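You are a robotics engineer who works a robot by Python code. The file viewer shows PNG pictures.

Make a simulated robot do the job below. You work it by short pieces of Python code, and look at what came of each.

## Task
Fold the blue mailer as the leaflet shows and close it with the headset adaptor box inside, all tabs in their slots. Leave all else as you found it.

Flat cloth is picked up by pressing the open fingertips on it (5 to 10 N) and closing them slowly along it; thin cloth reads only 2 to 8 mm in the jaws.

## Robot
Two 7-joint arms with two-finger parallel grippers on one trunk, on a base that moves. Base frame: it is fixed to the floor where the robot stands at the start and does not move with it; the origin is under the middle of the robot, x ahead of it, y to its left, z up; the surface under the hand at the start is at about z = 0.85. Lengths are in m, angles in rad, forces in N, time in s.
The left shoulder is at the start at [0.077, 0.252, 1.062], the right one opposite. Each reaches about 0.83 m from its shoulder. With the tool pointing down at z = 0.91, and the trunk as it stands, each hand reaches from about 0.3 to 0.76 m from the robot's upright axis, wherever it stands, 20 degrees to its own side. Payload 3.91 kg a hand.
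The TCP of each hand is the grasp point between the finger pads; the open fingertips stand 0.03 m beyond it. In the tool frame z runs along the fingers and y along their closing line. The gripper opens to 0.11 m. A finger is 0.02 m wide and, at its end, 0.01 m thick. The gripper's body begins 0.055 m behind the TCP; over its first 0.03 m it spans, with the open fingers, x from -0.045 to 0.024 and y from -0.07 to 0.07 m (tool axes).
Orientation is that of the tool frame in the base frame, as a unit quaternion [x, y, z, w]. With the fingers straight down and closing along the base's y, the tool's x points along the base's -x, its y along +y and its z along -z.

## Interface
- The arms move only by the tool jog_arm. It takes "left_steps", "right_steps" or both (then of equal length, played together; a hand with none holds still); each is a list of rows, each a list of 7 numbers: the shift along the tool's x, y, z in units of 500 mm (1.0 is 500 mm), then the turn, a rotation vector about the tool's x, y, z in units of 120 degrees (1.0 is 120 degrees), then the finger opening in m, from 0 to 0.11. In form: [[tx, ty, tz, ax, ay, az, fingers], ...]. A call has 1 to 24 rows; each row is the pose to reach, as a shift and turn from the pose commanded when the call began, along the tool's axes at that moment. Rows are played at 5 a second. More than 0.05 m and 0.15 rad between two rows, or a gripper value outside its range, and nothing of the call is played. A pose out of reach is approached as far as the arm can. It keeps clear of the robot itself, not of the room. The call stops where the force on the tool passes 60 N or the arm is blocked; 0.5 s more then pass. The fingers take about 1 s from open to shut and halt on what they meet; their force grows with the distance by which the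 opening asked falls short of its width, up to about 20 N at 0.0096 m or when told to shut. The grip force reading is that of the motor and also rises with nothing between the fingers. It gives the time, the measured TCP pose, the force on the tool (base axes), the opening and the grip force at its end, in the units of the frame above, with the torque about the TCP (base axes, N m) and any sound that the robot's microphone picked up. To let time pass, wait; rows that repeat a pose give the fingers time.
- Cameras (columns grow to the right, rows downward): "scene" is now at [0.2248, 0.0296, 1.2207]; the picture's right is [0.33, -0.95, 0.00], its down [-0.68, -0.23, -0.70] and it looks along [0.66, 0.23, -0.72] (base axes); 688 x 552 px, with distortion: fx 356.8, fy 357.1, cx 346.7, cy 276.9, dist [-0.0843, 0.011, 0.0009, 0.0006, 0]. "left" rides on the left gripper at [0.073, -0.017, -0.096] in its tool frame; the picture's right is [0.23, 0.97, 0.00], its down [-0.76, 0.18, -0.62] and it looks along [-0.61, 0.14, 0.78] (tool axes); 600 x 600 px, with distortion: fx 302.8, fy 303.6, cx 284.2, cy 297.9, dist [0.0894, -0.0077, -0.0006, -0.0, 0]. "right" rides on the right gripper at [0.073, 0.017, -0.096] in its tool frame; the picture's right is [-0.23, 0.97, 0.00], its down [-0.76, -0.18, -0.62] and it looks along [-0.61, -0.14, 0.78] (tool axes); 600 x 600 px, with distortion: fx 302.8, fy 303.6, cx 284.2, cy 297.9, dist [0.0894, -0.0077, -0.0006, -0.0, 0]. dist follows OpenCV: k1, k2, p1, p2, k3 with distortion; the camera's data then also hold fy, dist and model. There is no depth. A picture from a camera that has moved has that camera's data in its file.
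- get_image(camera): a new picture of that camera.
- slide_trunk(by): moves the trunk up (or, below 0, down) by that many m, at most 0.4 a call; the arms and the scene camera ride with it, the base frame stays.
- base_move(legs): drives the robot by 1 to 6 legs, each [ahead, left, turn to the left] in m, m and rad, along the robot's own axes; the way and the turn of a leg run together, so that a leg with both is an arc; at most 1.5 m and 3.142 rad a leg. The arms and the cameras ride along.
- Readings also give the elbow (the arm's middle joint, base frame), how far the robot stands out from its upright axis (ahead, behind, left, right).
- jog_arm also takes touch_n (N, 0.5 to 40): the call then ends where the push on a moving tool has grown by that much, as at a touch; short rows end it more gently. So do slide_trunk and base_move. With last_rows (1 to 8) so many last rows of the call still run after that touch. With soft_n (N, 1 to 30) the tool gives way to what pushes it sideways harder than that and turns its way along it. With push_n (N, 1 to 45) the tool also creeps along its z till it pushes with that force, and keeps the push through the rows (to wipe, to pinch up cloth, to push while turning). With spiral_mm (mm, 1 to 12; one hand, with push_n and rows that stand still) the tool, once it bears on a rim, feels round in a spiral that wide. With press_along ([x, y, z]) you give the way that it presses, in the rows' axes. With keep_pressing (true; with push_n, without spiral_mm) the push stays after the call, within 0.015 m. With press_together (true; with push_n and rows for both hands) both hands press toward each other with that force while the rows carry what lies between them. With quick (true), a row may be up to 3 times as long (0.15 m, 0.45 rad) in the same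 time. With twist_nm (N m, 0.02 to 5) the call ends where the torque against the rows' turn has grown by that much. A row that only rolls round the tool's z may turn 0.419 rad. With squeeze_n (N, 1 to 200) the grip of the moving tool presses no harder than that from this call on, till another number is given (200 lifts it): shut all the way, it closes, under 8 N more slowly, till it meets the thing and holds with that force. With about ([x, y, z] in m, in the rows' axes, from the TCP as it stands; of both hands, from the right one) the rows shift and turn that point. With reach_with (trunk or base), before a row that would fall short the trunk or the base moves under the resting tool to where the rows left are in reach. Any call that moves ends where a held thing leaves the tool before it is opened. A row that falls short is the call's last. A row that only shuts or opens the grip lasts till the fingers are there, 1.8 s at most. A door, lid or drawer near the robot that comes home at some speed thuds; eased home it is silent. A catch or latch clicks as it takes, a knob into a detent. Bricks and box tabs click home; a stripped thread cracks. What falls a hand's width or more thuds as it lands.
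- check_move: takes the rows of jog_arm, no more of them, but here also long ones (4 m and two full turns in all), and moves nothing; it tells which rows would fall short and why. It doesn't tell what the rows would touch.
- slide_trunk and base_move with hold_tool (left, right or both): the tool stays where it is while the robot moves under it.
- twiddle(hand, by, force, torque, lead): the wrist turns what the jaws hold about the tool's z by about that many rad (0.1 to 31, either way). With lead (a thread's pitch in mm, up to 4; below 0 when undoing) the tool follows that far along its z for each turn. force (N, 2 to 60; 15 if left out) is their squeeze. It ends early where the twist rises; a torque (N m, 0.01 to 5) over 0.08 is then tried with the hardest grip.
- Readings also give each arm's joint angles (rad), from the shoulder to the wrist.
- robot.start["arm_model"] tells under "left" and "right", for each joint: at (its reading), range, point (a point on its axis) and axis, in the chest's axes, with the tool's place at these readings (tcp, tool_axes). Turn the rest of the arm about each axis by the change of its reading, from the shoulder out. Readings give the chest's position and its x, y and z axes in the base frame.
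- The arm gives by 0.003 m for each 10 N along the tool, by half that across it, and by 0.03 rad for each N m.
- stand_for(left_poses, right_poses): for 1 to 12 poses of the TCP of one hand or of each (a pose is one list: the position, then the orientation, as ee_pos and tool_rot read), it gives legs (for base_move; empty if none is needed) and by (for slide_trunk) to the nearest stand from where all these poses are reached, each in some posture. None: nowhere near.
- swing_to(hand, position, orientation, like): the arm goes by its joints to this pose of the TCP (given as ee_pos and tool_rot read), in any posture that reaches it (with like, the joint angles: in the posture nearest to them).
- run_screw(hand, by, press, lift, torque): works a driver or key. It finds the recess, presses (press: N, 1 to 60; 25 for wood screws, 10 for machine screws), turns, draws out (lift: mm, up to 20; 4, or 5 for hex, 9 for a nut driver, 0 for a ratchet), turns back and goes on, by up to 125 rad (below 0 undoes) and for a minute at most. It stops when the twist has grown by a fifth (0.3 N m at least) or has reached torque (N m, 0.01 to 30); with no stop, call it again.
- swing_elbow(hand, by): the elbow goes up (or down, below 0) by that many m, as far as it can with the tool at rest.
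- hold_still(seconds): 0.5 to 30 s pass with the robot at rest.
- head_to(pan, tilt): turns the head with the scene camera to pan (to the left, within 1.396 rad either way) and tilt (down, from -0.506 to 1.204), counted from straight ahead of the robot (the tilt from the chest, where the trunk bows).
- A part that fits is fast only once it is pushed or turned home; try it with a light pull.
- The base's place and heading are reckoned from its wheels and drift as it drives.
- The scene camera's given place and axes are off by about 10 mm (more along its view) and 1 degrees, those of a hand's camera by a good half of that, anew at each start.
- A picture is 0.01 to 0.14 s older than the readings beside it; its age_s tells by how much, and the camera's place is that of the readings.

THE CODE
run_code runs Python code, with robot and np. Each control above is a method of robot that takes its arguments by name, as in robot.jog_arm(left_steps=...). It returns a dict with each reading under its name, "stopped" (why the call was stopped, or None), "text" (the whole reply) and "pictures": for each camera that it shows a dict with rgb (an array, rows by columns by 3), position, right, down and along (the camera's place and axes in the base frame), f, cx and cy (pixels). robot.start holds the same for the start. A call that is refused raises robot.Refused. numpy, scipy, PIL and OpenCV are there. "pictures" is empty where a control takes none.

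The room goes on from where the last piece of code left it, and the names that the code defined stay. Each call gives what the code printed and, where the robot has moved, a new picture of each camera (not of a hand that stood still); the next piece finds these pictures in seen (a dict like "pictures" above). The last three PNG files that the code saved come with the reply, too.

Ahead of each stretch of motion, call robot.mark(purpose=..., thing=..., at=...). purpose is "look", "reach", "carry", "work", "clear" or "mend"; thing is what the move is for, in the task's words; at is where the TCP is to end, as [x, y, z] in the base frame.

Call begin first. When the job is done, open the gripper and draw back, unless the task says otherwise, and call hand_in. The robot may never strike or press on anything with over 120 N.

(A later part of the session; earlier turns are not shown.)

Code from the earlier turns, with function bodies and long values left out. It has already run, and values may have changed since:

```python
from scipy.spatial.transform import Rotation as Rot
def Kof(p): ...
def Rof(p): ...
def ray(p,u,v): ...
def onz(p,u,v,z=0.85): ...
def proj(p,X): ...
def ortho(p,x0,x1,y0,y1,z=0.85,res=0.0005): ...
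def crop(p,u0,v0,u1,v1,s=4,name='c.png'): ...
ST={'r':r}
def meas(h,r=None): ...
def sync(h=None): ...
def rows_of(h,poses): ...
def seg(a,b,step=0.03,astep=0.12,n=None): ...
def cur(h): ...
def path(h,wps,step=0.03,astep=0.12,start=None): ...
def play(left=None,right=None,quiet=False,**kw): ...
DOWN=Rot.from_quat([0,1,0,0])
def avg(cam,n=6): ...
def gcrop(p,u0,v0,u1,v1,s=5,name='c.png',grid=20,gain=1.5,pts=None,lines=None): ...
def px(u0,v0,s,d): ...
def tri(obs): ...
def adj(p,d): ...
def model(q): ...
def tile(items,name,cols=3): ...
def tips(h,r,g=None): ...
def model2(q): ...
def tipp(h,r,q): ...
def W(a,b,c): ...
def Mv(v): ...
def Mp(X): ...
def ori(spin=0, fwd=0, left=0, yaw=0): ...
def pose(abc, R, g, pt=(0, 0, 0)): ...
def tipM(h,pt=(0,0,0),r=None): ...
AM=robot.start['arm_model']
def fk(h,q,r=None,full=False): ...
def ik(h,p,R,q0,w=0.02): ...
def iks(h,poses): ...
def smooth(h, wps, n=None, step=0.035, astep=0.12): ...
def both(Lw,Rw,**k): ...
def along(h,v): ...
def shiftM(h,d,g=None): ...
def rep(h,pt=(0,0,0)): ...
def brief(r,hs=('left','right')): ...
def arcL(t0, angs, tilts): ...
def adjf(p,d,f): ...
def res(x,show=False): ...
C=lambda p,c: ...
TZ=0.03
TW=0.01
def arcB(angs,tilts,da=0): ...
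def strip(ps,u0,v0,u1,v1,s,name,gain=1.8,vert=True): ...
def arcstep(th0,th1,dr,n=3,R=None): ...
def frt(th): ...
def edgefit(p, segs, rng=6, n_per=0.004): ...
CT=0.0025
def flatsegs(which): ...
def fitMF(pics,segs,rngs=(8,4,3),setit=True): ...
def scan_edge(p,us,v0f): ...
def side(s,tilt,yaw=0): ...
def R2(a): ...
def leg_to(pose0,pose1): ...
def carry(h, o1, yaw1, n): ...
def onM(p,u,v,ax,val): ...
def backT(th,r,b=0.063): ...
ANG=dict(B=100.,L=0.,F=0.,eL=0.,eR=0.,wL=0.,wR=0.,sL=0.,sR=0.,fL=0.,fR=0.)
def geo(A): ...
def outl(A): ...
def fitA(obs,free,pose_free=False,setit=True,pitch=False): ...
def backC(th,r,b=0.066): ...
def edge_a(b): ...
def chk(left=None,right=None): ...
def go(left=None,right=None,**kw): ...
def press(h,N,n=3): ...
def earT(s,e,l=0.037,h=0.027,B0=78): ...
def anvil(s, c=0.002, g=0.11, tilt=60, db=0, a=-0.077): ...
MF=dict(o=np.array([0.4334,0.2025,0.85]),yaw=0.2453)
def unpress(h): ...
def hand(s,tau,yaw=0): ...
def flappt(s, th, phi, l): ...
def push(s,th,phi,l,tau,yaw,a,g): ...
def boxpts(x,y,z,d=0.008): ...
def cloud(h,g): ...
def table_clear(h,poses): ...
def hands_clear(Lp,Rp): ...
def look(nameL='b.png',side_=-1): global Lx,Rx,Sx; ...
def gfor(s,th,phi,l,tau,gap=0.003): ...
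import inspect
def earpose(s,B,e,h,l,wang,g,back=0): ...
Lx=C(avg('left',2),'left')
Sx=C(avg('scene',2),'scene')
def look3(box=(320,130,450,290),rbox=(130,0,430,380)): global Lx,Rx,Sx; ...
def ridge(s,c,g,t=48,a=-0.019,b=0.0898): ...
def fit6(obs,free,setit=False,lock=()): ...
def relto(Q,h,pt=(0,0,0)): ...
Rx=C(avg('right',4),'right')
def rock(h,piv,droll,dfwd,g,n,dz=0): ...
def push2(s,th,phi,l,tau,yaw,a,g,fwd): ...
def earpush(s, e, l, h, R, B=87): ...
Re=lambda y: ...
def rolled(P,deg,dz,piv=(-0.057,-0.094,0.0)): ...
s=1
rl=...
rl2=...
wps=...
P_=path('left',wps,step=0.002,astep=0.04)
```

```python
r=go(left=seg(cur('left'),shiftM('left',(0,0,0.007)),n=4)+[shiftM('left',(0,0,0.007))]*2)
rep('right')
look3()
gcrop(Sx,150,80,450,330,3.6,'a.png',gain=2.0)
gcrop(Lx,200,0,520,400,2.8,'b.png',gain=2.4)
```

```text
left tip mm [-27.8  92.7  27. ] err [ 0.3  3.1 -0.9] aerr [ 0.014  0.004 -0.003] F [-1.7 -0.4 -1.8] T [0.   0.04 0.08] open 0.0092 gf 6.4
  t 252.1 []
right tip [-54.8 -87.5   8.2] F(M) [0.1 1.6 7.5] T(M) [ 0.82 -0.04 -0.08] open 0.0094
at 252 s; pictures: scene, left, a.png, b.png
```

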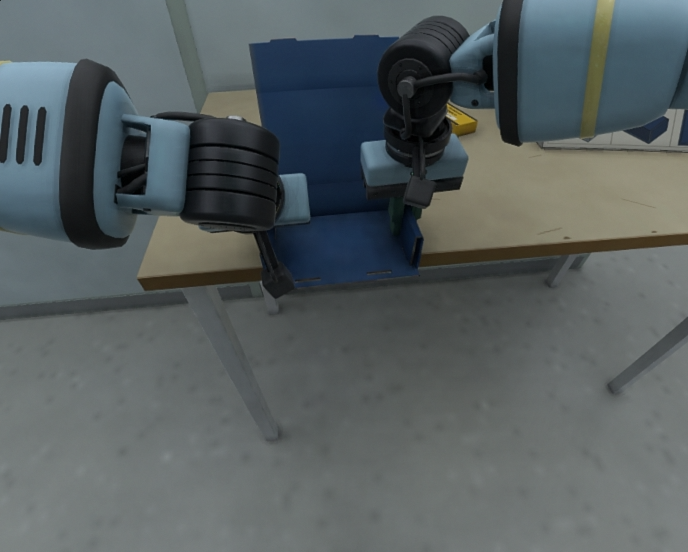

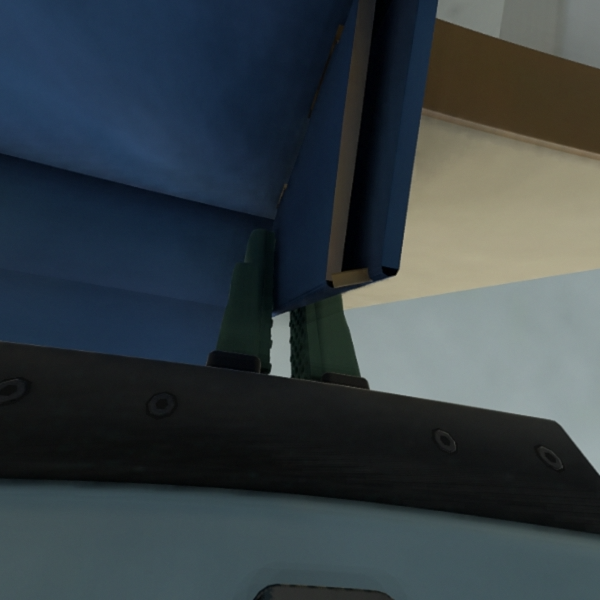

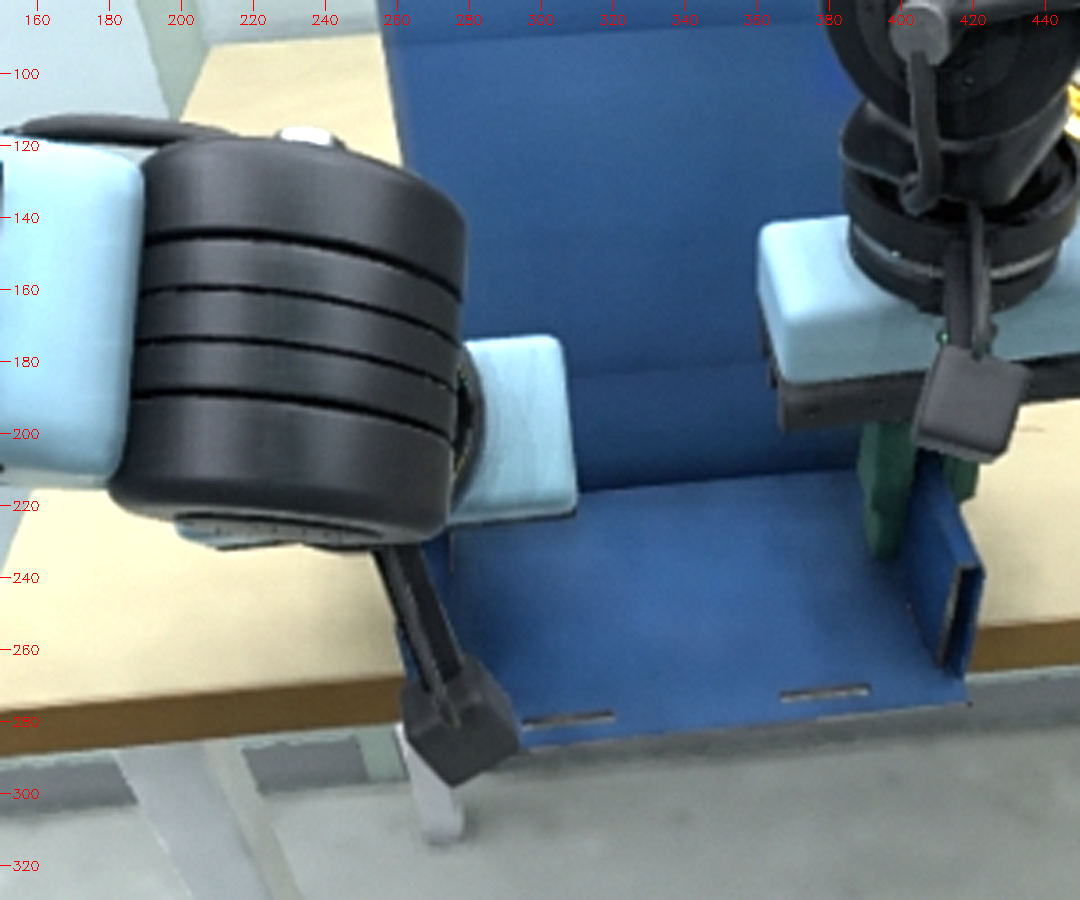

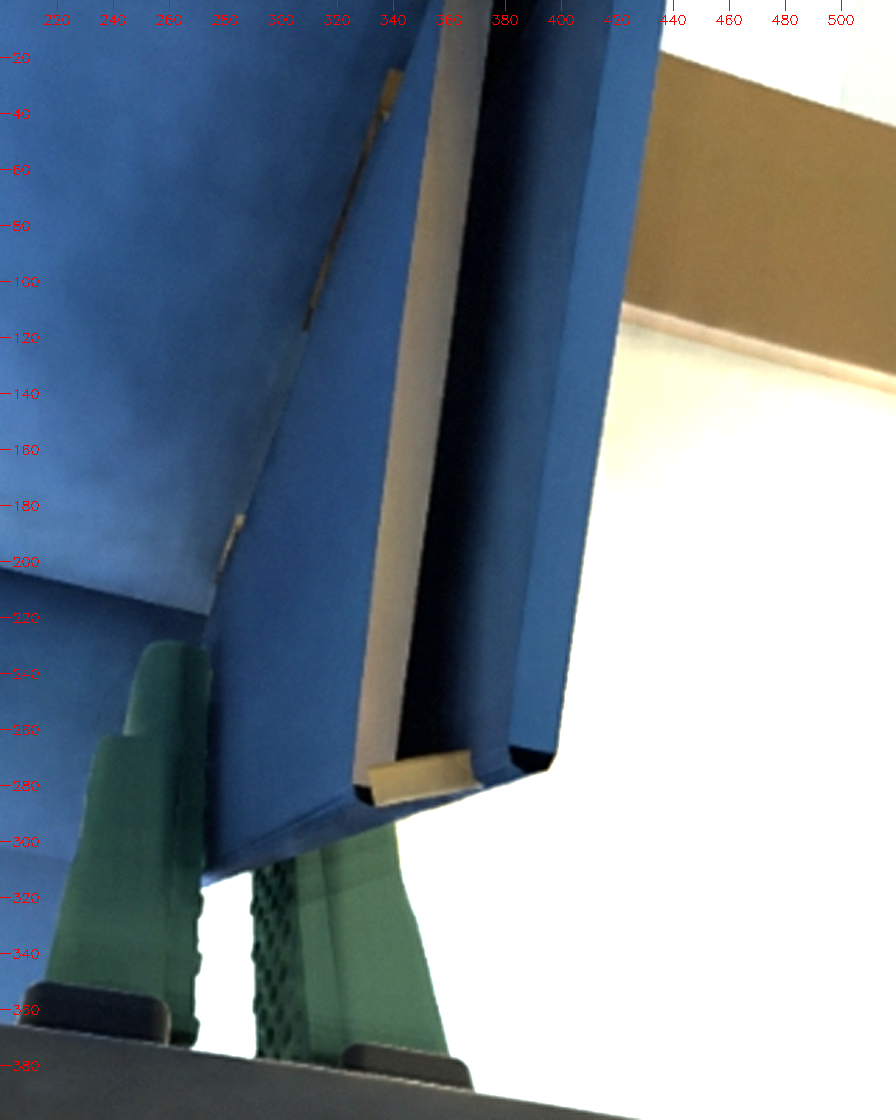

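```python
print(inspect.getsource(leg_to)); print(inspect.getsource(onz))
print('box',onz(Sx,(449,113),0.875))
print('leaflet',[np.round(onz(Sx,uv,0.85),3) for uv in ((508,107),(543,147),(687,150))])
print('table',[np.round(onz(Sx,uv,0.85),3) for uv in ((139,277),(208,93),(400,83),(687,233))])
print(MF,ST['r']['robot x, y, heading'],ST['r']['trunk travel left (down, up)'],ST['r']['chest position'])
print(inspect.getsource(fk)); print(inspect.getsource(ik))
```

```text
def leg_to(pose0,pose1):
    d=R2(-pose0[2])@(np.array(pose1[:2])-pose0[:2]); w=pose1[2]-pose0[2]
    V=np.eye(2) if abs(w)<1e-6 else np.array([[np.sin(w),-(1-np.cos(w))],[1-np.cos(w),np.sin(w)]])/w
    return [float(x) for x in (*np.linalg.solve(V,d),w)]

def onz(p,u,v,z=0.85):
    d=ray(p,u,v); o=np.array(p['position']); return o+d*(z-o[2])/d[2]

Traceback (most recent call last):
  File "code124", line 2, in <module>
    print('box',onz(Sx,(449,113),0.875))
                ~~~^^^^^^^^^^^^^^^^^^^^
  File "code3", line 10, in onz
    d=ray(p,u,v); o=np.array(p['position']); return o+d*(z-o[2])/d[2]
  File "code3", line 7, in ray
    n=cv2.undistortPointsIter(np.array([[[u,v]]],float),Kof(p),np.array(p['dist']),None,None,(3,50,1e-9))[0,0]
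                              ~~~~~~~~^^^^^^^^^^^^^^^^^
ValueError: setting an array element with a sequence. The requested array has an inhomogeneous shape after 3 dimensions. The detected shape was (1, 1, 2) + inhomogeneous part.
at 252 s; pictures: none, as the robot has not moved
```

```python
print('box',onz(Sx,449,113,0.875))
print('leaflet',[np.round(onz(Sx,*uv,0.85),3) for uv in ((508,107),(543,147),(687,150))])
print('table',[np.round(onz(Sx,*uv,0.85),3) for uv in ((139,277),(208,93),(400,83),(687,233))])
print(MF,ST['r']['robot x, y, heading'],ST['r']['trunk travel left (down, up)'],ST['r']['chest position'])
print({h:[j['range'] for j in robot.start['arm_model'][h]['joints']] if isinstance(robot.start['arm_model'][h],dict) and 'joints' in robot.start['arm_model'][h] else None for h in ('left','right')})
```

```text
box [0.7289 0.0095 0.875 ]
leaflet [array([ 0.845, -0.142,  0.85 ]), array([ 0.663, -0.172,  0.85 ]), array([ 0.713, -0.494,  0.85 ])]
table [array([0.26 , 0.437, 0.85 ]), array([0.852, 0.573, 0.85 ]), array([0.954, 0.106, 0.85 ]), array([ 0.432, -0.337,  0.85 ])]
{'o': array([0.4068, 0.2036, 0.85  ]), 'yaw': np.float64(0.24747777591727377)} [-0.2344, 0.1116, 0.125] [-0.315, 0.199] [-0.1782, 0.1196, 1.0631]
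{'left': None, 'right': None}
at 252 s; pictures: none, as the robot has not moved
```

```python
E=lambda d:np.array([np.cos(np.radians(d)),0,np.sin(np.radians(d))])
def lidpush(al,be,l,t,corner,B=85,g=0.11,b=0.0):
    n=np.array([np.sin(np.radians(be)),0,-np.cos(np.radians(be))])
    P=np.array([0,b,CT])+0.0531*E(B)+0.1234*E(al)+l*E(be)+CT*n
    return pose(P,ori(0,t),g,(corner*0.009,0,0))
def lidplan():
    L6=[lidpush(85,70,0.036,0,1)]+[lidpush(85,be,0.038,0,1) for be in (85,110,135,160,175)]
    L7=[lidpush(al,al+96,0.031,t,-1) for al,t in ((85,0),(100,3),(120,8),(140,14),(160,20),(179,25))]
    Rp=[pose((0.012,-0.10,0.17),side(-1,60),0.04),pose((0.012,-0.04,0.135),side(-1,60),0.0),pose((0.012,-0.10,0.17),side(-1,60),0.02),pose((0.04,-0.09,0.08),side(-1,55,-12),0.0),pose((0.016,-0.035,0.025),side(-1,55,-15),0.0)]
    return L6,L7,Rp
save=dict(MF); rx,ry,rh=ST['r']['robot x, y, heading']
for D,lat,dy in ((0.50,0.0,0),(0.54,0.0,0),(0.54,0.04,0.0),(0.58,0.0,0)):
    MF['yaw']=rh+dy; MF['o']=np.array([rx,ry,0.85])+Rot.from_euler('z',rh).apply([D,lat,0])
    L6,L7,Rp=lidplan(); print('--',D,lat)
    print(chk([shiftM('left',(0,0.05,0.1))]+L6+L7,[shiftM('right',(0,-0.1,0.1)),Rp[0]]+[Rp[1]]*5+Rp[2:]))
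print(hands_clear(L6,[Rp[1]]),hands_clear(L7,[Rp[-1]]),table_clear('right',Rp))
MF.update(save)
```

```text
-- 0.5 0.0
True
-- 0.54 0.0
True
-- 0.54 0.04
True
-- 0.58 0.0
CHECK: left hand would fall short: row 2, 3 (row 2: the arm is stretched; short by 0.01 m and 0.035 rad; another posture of the arm reaches the last pose; with reach_with the robot looks for a place from which the rows are in reach)
False
[0.021 0.021 0.021 0.021 0.022 0.02 ] [0.042 0.072 0.079 0.082 0.095 0.106] {'fingers': (0.0168, 4), 'body': (0.0361, 4), 'cam': (0.1402, 4)}
at 252 s; pictures: scene
```

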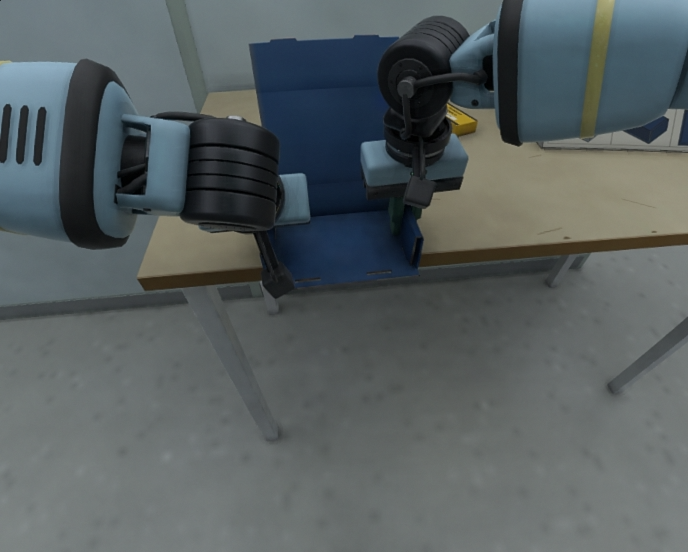

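```python
Z=Rot.from_euler('z',MF['yaw'])
MF['o']=MF['o']+Z.apply([0,0.002,0])
h1=pose((-0.0555,-0.0908,0.0092),ori(0,7),0.0)
o1=MF['o']+Z.apply([0.095,0,0]); d=o1-MF['o']
n=8; tt=np.arange(1,n+1)/n; tt=tt-0.6*np.sin(2*np.pi*tt)/(2*np.pi)
c0=cur('left')
Rp=seg(cur('right'),h1,n=2)+[(h1[0]+d*t,h1[1],0.0) for t in tt]
Lp=[c0]*2+[(c0[0]+d*t,c0[1],c0[2]) for t in tt]
robot.mark(purpose='carry',thing="blue mailer",at=[float(x) for x in Rp[-1][0]])
MF['o']=o1
r=go(left=Lp,right=Rp)
look3()
ANG.update(wL=90,sL=72,fL=108,eL=90)
gcrop(Sx,200,30,450,280,4,'a.png',gain=2.0,lines=outl(ANG))
gcrop(Lx,200,0,520,400,2.8,'b.png',gain=2.4)
```

```text
left tip mm [-26.9  90.   28.3] err [1.3 2.4 0.4] aerr [ 0.018  0.006 -0.006] F [-0.   1.1 -0.4] T [-0.02  0.01 -0.09] open 0.009 gf 12.6
right tip mm [-56.2 -90.    9.4] err [-0.5  0.7  0.2] aerr [ 0.002  0.007 -0.002] F [ 0.5 -0.5  0. ] T [0.01 0.04 0.  ] open 0.009 gf 20.3
  t 255.1 []
at 255 s; pictures: scene, right, left, a.png, b.png
```

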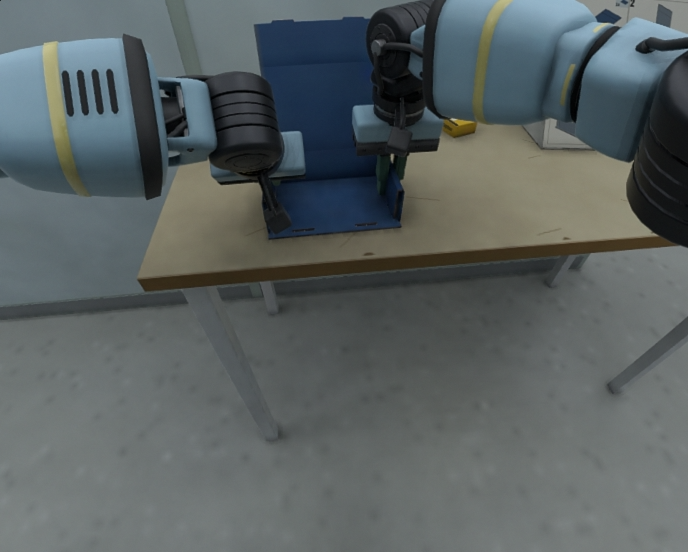

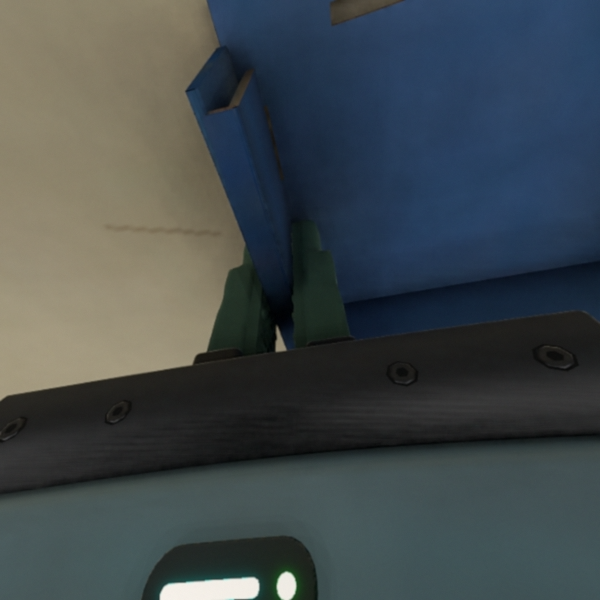

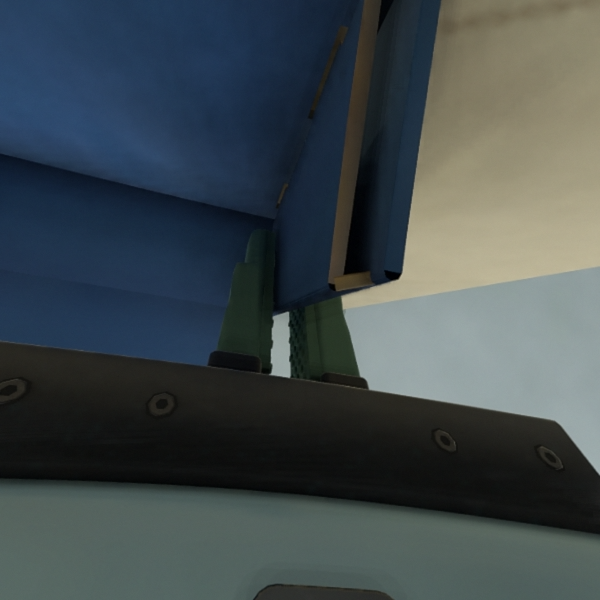

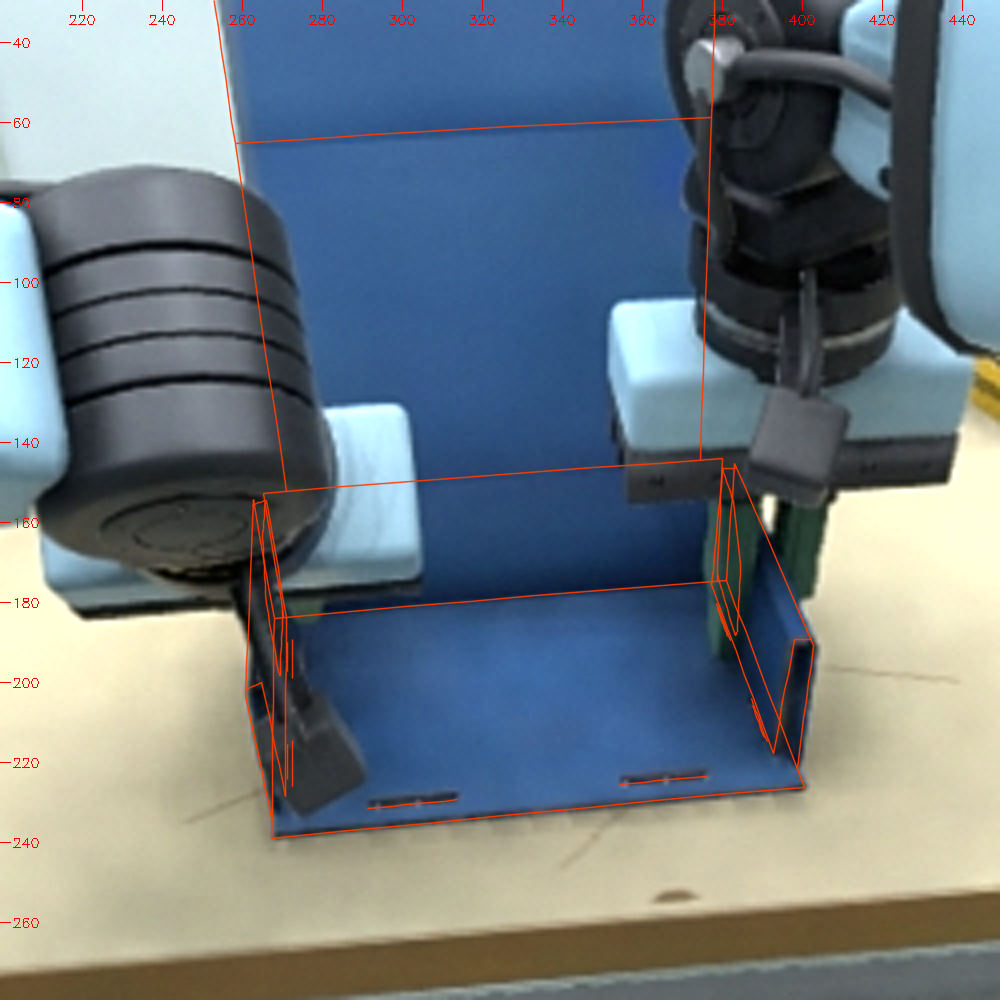

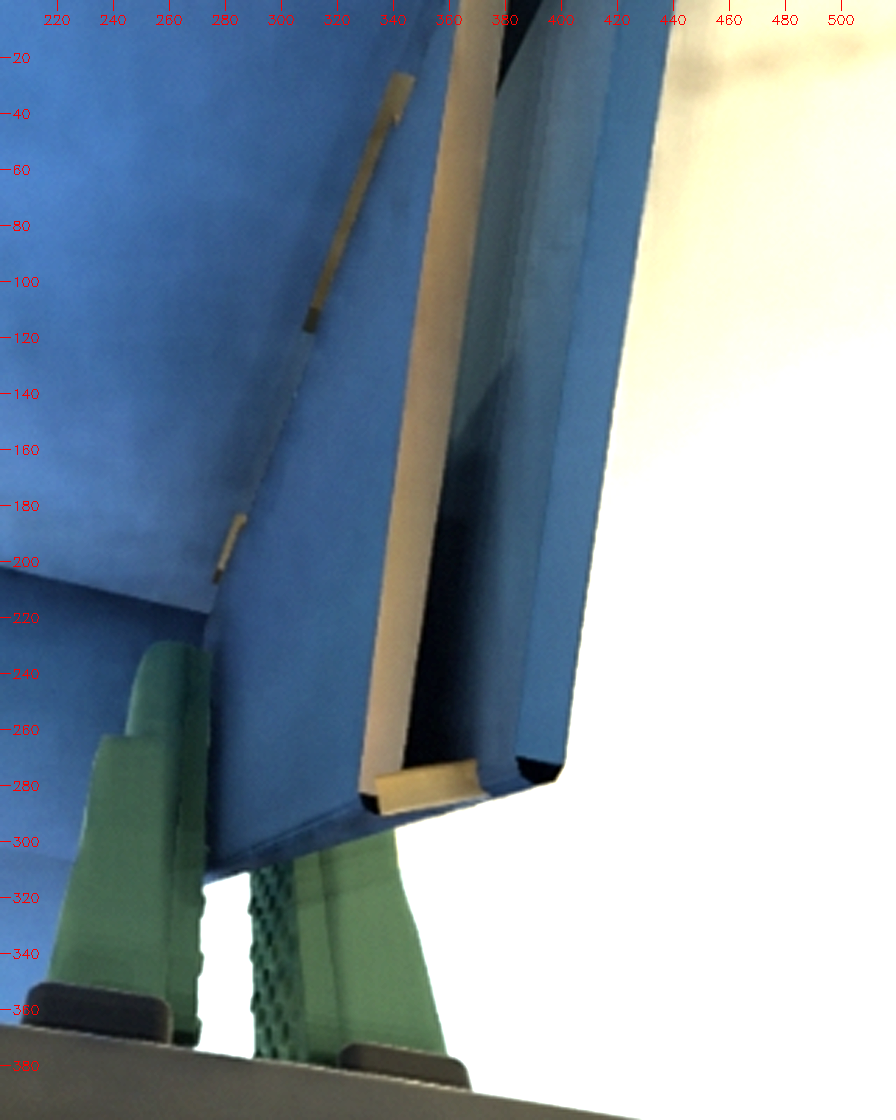

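```python
p1=pose((-0.0275,0.0878,0.022),ori(0,46,-1),0.0088); p2=pose((-0.0255,0.0878,-0.002),ori(0,49,-1),0.0088)
robot.mark(purpose='work',thing="left inner flap's tabs",at=[float(x) for x in ridge(1,0.013,0.009,t=47,a=-0.027)[0]])
r=go(left=seg(cur('left'),p1,n=2)+seg(p1,p2,n=6))
rep('right')
look3()
gcrop(Sx,200,30,450,280,4,'a.png',gain=2.0)
gcrop(Lx,200,0,520,430,2.6,'b.png',gain=2.4)
```

```text
left tip mm [-26.8  88.7  13. ] err [-0.6  0.9 15.7] aerr [ 0.011  0.033 -0.008] F [ 1.2  2.8 30.2] T [-0.03  1.56 -0.26] open 0.0099 gf 2.6
  t 257.3 ['heard: click, click']
right tip [-57.6 -89.9   9.4] F(M) [ 3.  -1.7 -1.2] T(M) [-0.03  0.06 -0.13] open 0.009
at 257 s; pictures: scene, left, a.png, b.png
```

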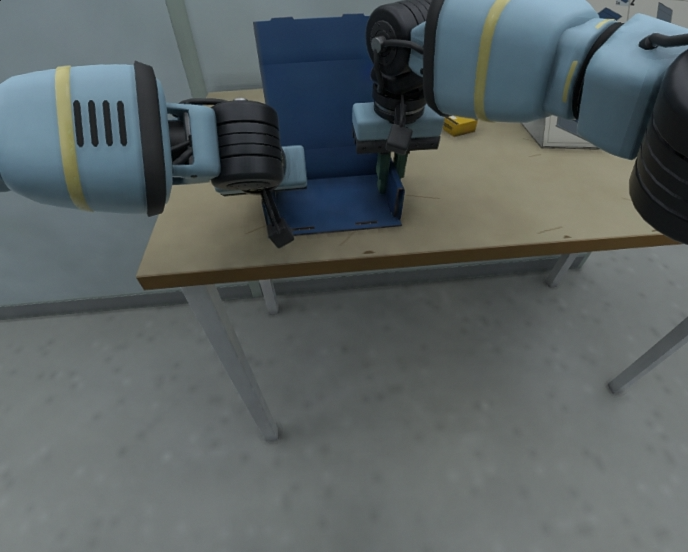

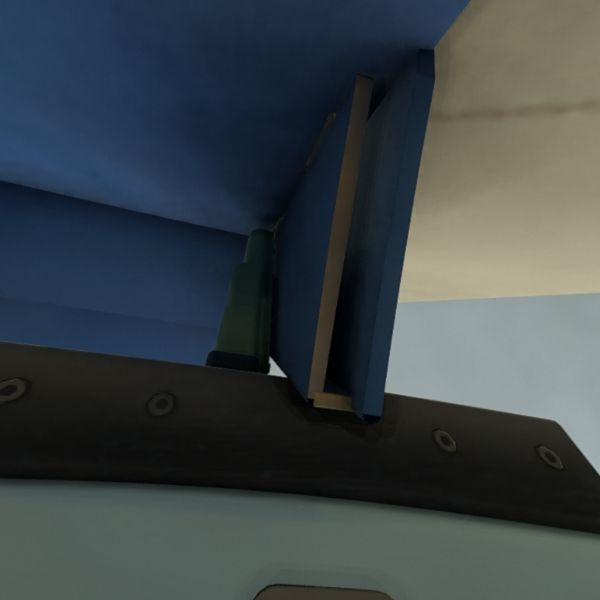

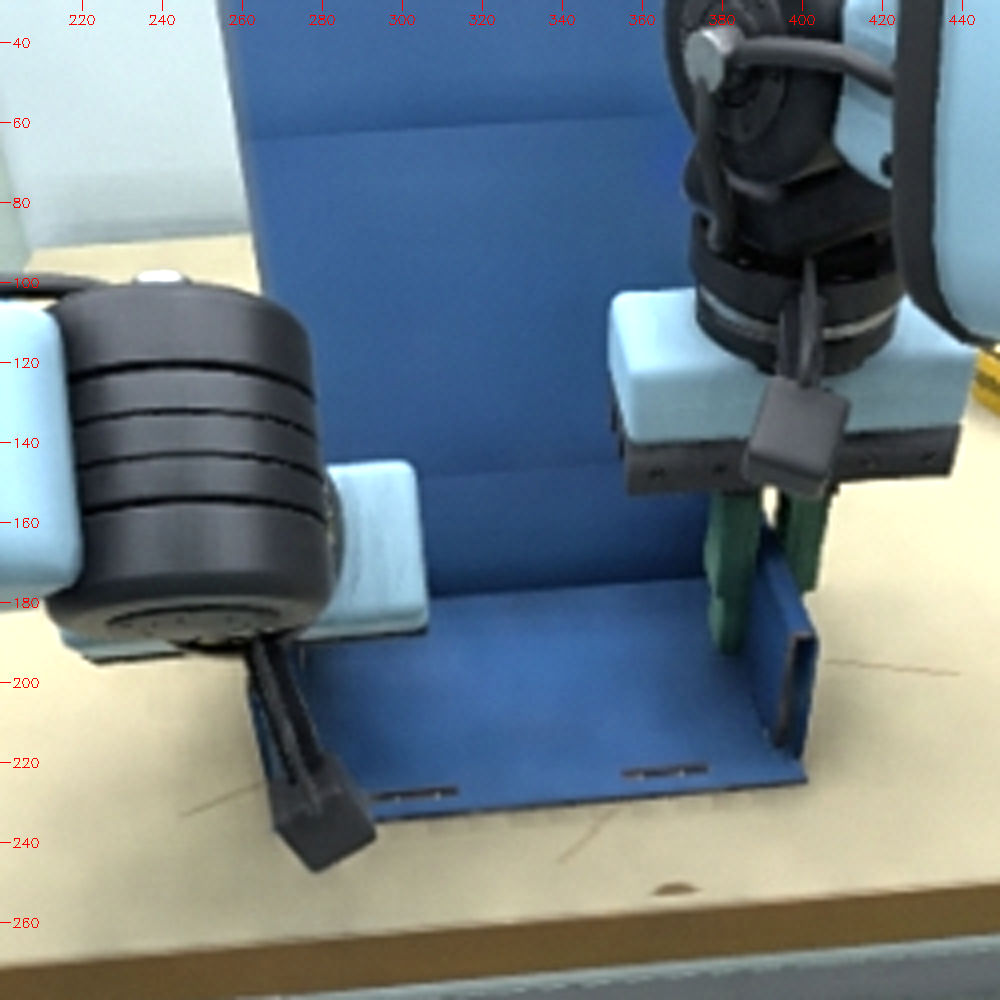

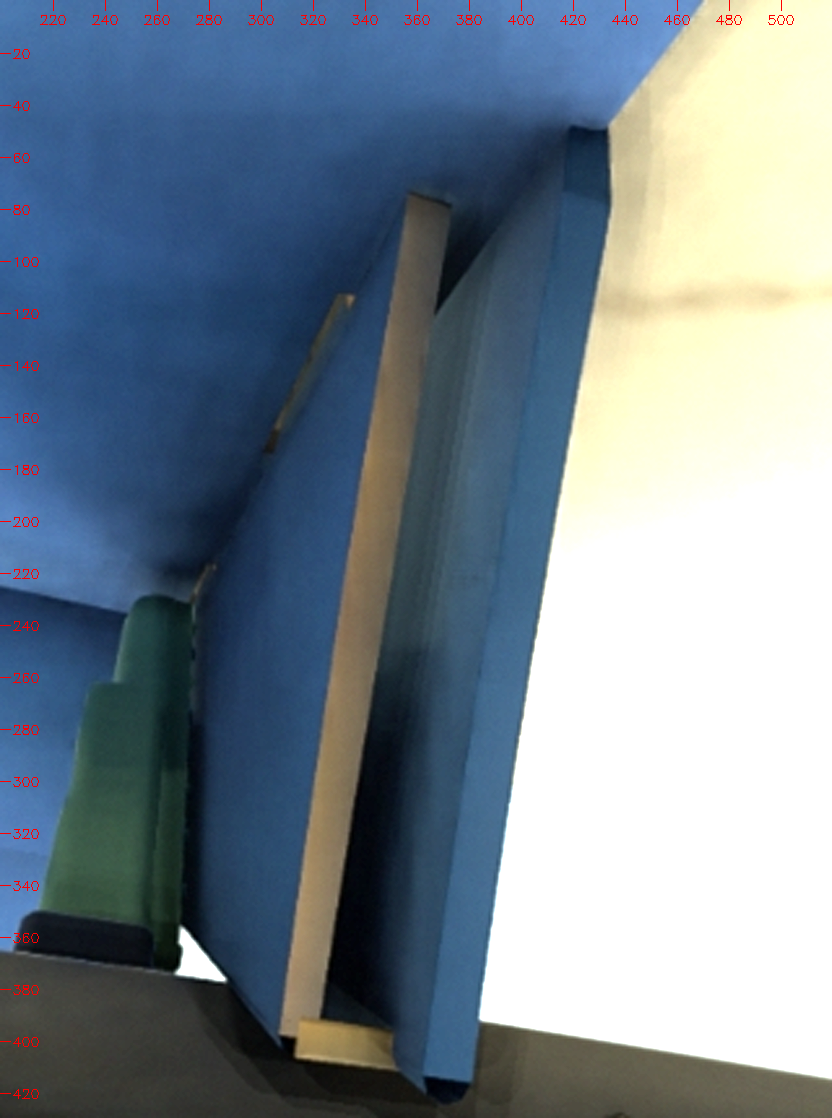

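```python
c0=cur('right'); q0=(c0[0],c0[1],0.02)
q1=pose((-0.045,-0.0905,0.021),ori(0,26),0.02); q2=pose((-0.027,-0.0905,0.023),ori(0,46),0.018); q3=pose((-0.027,-0.0905,0.020),ori(0,46),0.0075); q4=pose((-0.0245,-0.0905,-0.002),ori(0,49),0.0075)
pm,Rm=meas('left'); u1=(pm+[0,0,0.002],Rm,0.0088); u1b=(pm+[0,0,0.004],Rm,0.026); u2=pose((-0.045,0.088,0.040),ori(0,47),0.03)
Rp=[q0]+path('right',[q1,q2],step=0.02,start=q0)
Lp=[cur('left')]*2+seg(cur('left'),u1,n=2)+[u1b]+seg(u1b,u2,n=3)
print(hands_clear(Lp,Rp))
robot.mark(purpose='work',thing="right inner flap's tabs",at=[float(x) for x in ridge(-1,0.013,0.009,t=47,a=-0.027)[0]])
r=go(left=Lp,right=Rp)
def heard(r): return [l for l in r['text'].split('\n') if 'heard' in l]
look3()
gcrop(Rx,100,0,420,430,2.6,'a.png',gain=2.4)
gcrop(Lx,200,0,520,430,2.6,'b.png',gain=2.4)
```

```text
[0.036 0.036 0.036 0.036 0.036 0.036 0.035 0.035]
left tip mm [-44.8  90.4  39.1] err [ 0.3  2.1 -0.8] aerr [ 0.017  0.006 -0.004] F [-0.  -0.2 -0.1] T [-0.01 -0.04  0.02] open 0.0305 gf 0.1
right tip mm [-27.6 -90.   23.4] err [-0.4  0.4  0.7] aerr [ 0.007  0.01  -0.004] F [-0.6 -0.   0.3] T [0.02 0.   0.  ] open 0.0173 gf 0.1
  t 259.8 []
at 260 s; pictures: scene, right, left, a.png, b.png
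```

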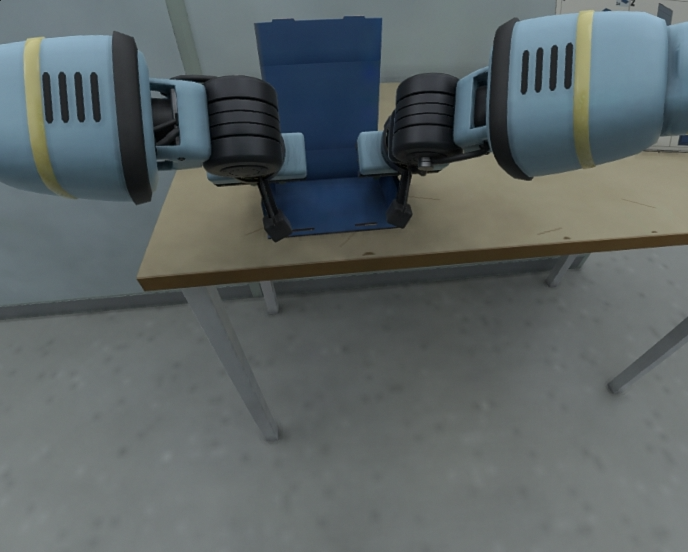

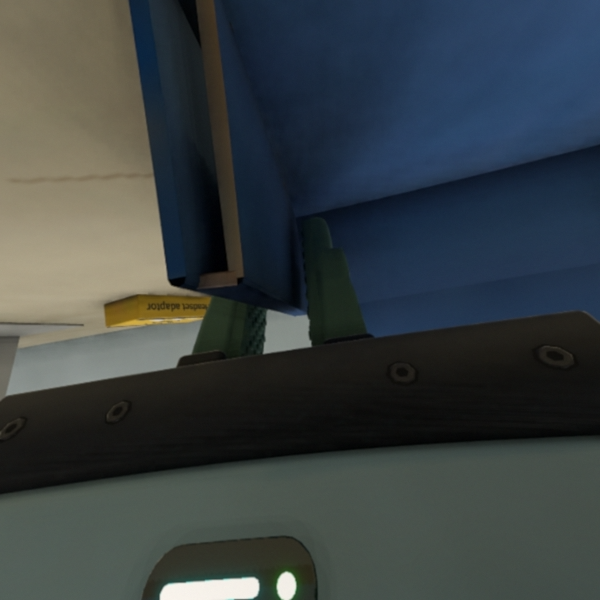

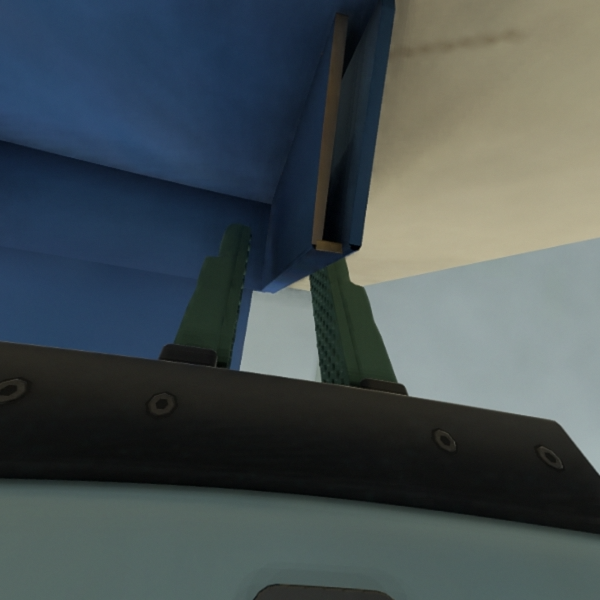

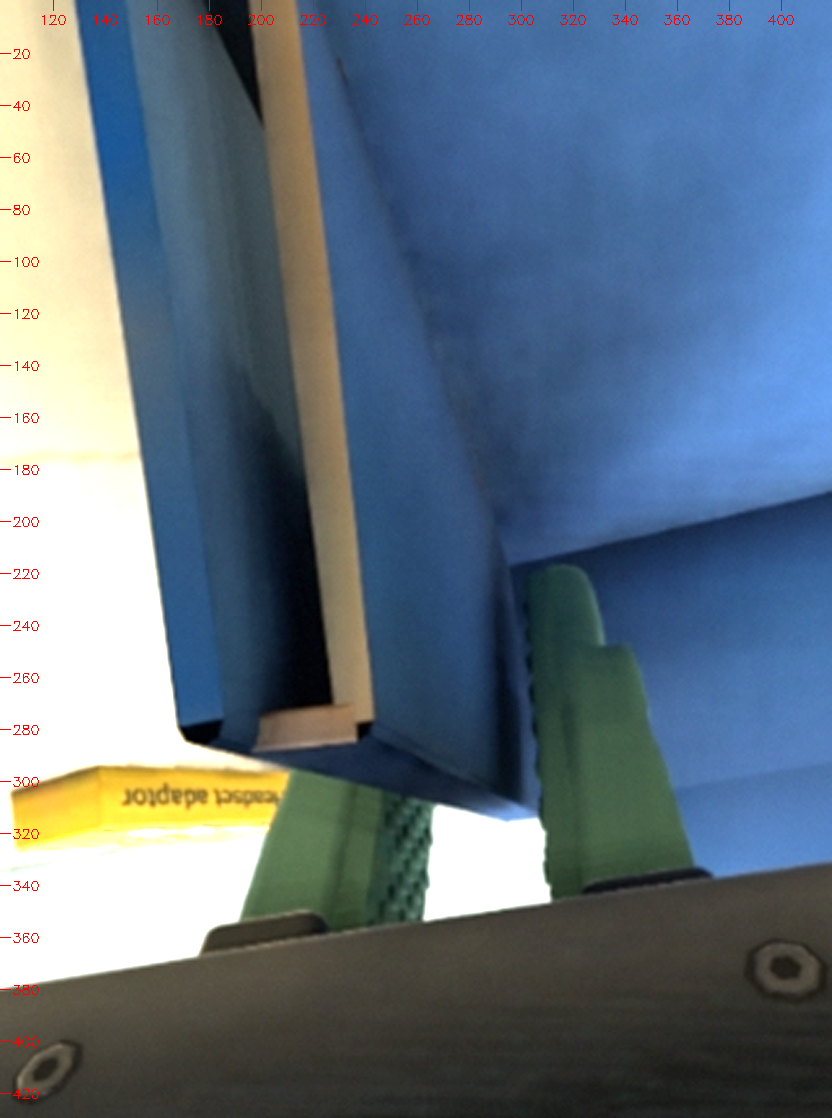

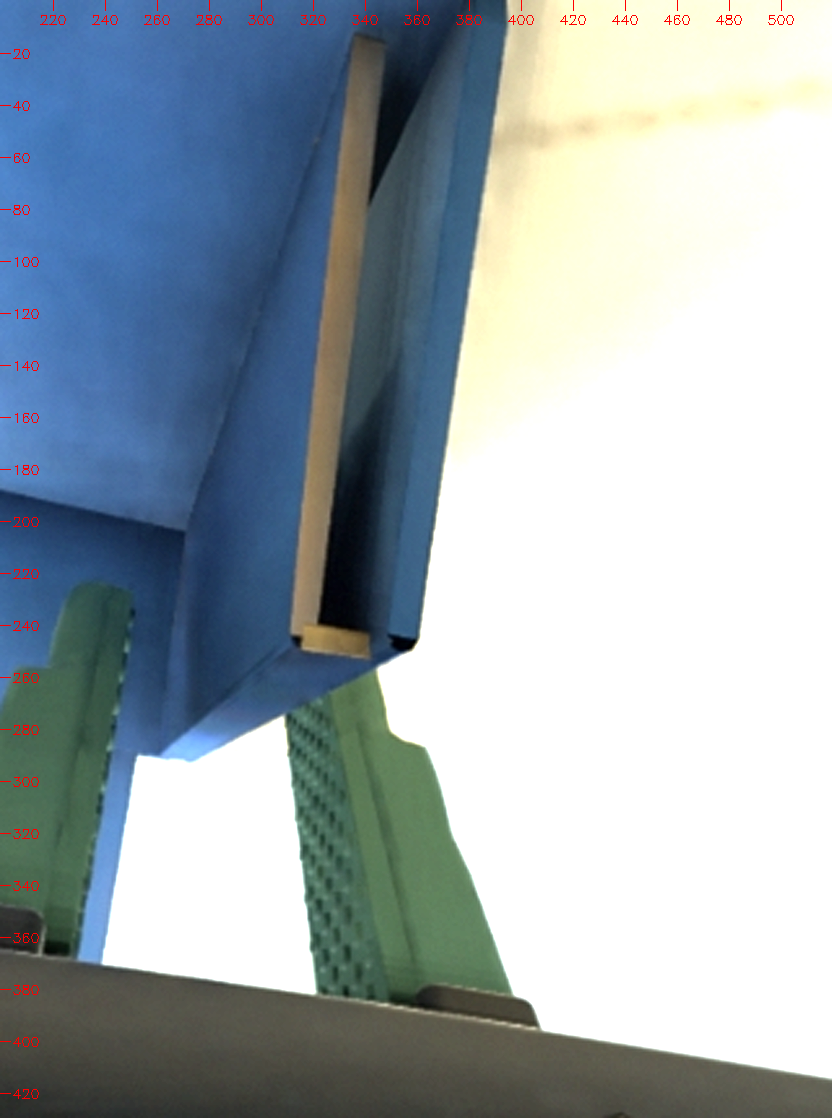

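```python
r=go(right=[q3,q3]+seg(q3,q4,n=6))
print(heard(r), heard(robot.get_image(camera='right')))
look3()
gcrop(Rx,100,0,420,430,2.6,'a.png',gain=2.4)
gcrop(Sx,200,30,450,280,4,'b.png',gain=2.0)
```

```text
right tip mm [-26.5 -89.4  15.6] err [-1.5  1.1 18.1] aerr [ 0.009  0.022 -0.005] F [ 0.3  0.8 31.5] T [-0.01  1.49 -0.09] open 0.0096 gf 5.0
  t 261.6 []
[] []
at 262 s; pictures: scene, right, a.png, b.png
```

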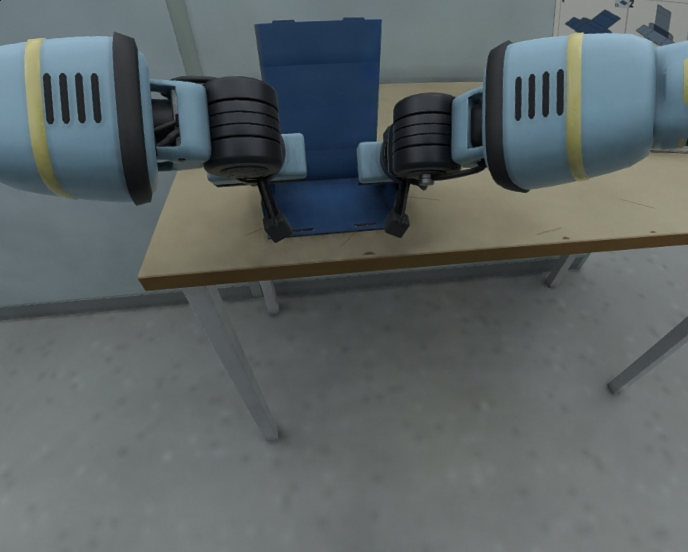

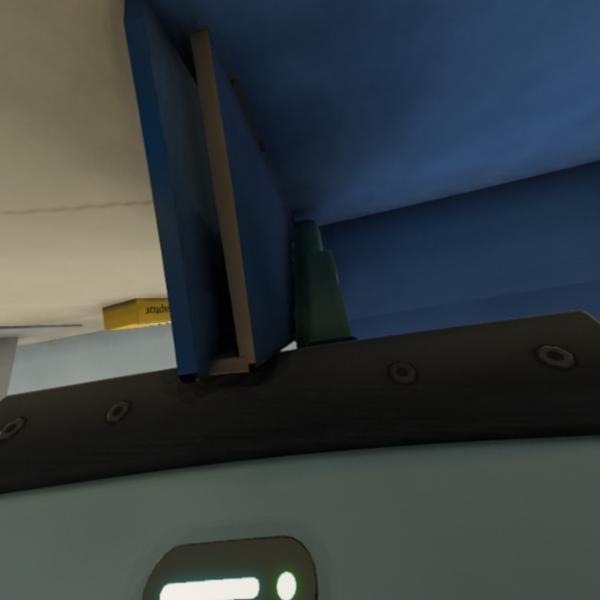

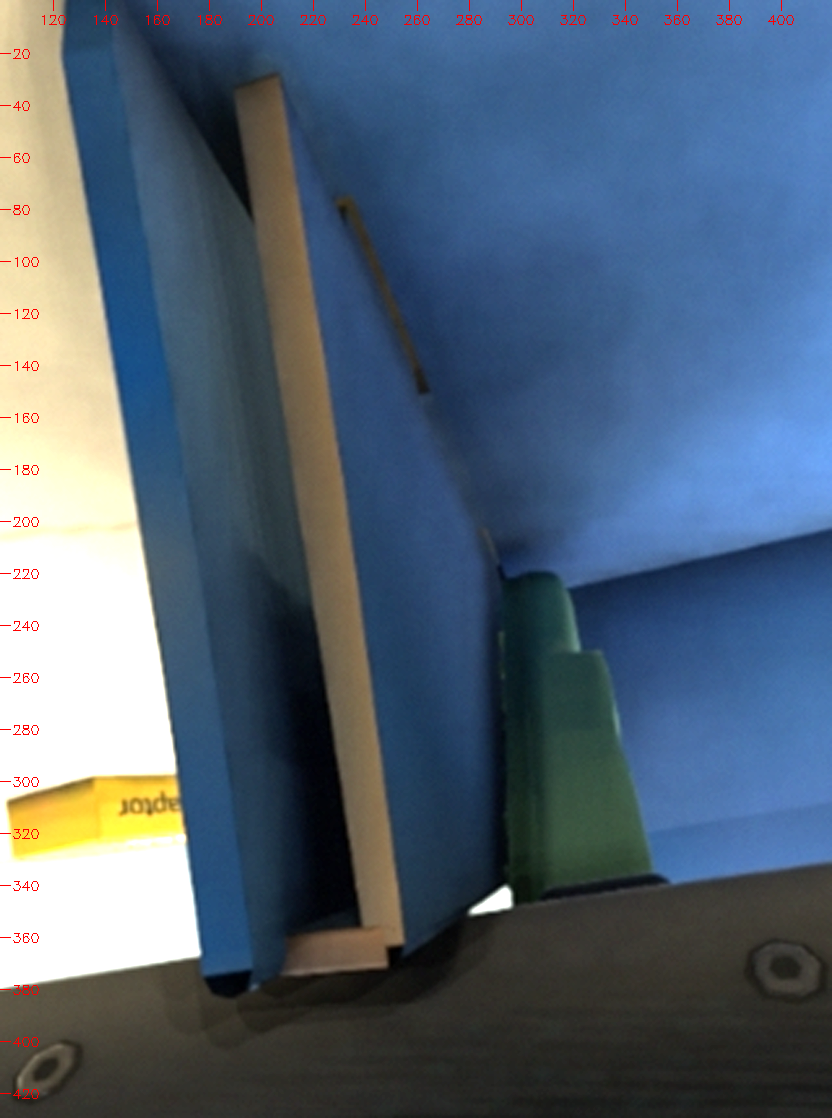

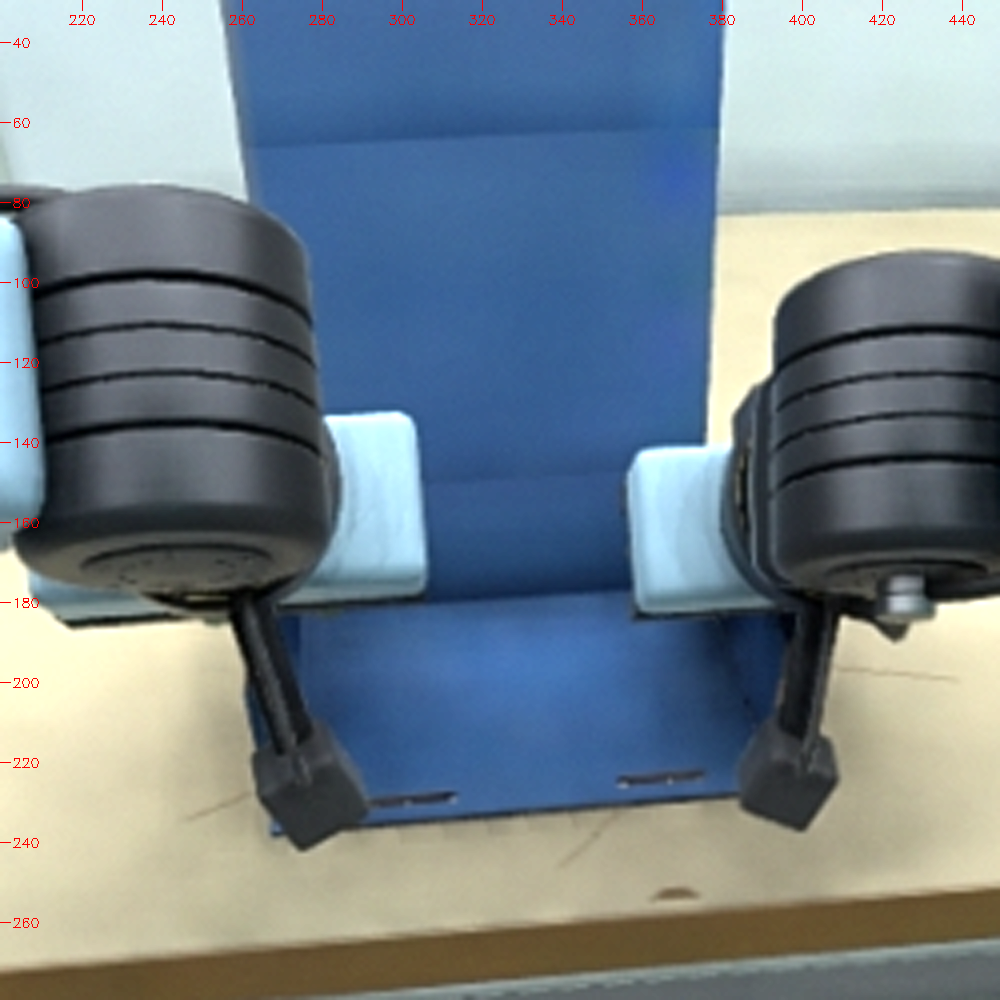

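```python
rp0=np.array(ST['r']['robot x, y, heading'])
def asif(P,rp1):
    # the pose that the hand must take now to be at P once the robot stands at rp1
    D=Rot.from_euler('z',rp0[2]-rp1[2]); return (np.r_[rp0[:2],0]+D.apply(P[0]-np.r_[rp1[:2],0]),D*P[1],P[2])
def worldori(yaw,fwd): return Rot.from_euler('z',yaw,degrees=True)*Rot.from_euler('y',-fwd,degrees=True)*DOWN
def wpose(tip,R,g): return (np.array(tip,float)-R.apply([0,0,TZ]),R,g)
for rp1 in ([-0.01,0.11,0.25],[0.0,0.10,0.25],[-0.01,0.10,0.30]):
    rp1=np.array(rp1)
    G=wpose((0.733,0.008,0.857),worldori(33,20),0.08); Gp=wpose((0.70,-0.005,0.945),worldori(33,20),0.08)
    Pl=pose((-0.072,0.0,0.0095),side(-1,20),0.05); Pu=pose((-0.085,-0.03,0.10),side(-1,20),0.05)
    Rs=[asif(P,rp1) for P in (Gp,G,Gp,Pu,Pl)]
    print(rp1,chk(right=[shiftM('right',(0,-0.03,0.1))]+Rs),np.round(Mp([*rp1[:2],0.85]),3))
    iks('right',Rs)
print(np.round(AM['right']['range'],2))
```

```text
[-0.01  0.11  0.25] True [-0.522  0.009  0.   ]
[ 2.52  0.76 -1.88  1.39 -1.39  1.25 -2.86] 0.0 0.0 elbow [ 0.14 -0.3   1.14]
[ 2.35  0.67 -1.9   1.24 -1.43  1.09 -2.91] 0.0 0.0 elbow [ 0.16 -0.28  1.1 ]
[ 2.52  0.76 -1.87  1.39 -1.39  1.25 -2.86] 0.0 0.0 elbow [ 0.14 -0.3   1.14]
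[ 2.97  0.43 -2.23  1.97 -0.73  0.82 -0.53] 0.0 0.0 elbow [ 0.11 -0.22  1.27]
[ 2.81  0.27 -2.32  1.94 -0.84  0.61 -0.48] 0.0 0.0 elbow [ 0.14 -0.16  1.24]
[0.   0.1  0.25] True [-0.515 -0.003  0.   ]
[ 2.53  0.76 -1.89  1.44 -1.4   1.24 -2.81] 0.0 0.0 elbow [ 0.14 -0.3   1.14]
[ 2.36  0.67 -1.92  1.29 -1.44  1.08 -2.86] 0.0 0.0 elbow [ 0.16 -0.28  1.1 ]
[ 2.53  0.76 -1.88  1.44 -1.4   1.24 -2.81] 0.0 0.0 elbow [ 0.14 -0.3   1.14]
[ 2.97  0.4  -2.21  1.98 -0.73  0.81 -0.5 ] 0.0 0.0 elbow [ 0.11 -0.21  1.27]
[ 2.81  0.24 -2.31  1.94 -0.84  0.59 -0.44] 0.0 0.0 elbow [ 0.14 -0.15  1.24]
[-0.01  0.1   0.3 ] True [-0.524 -0.     0.   ]
[ 2.55  0.82 -1.91  1.45 -1.4   1.24 -2.82] 0.0 0.0 elbow [ 0.12 -0.32  1.14]
[ 2.38  0.74 -1.94  1.31 -1.44  1.08 -2.87] 0.0 0.0 elbow [ 0.15 -0.3   1.1 ]
[ 2.55  0.82 -1.91  1.45 -1.4   1.24 -2.82] 0.0 0.0 elbow [ 0.12 -0.32  1.14]
[ 2.97  0.47 -2.22  2.   -0.78  0.83 -0.47] 0.0 0.0 elbow [ 0.1  -0.23  1.27]
[ 2.81  0.31 -2.32  1.96 -0.9   0.61 -0.41] 0.0 0.0 elbow [ 0.14 -0.18  1.24]
[[-1.15  2.97]
 [-0.4   2.57]
 [-2.57  2.57]
 [ 0.03  2.51]
 [-2.86  2.86]
 [-2.01  2.01]
 [-3.    3.  ]]
at 262 s; pictures: scene
```

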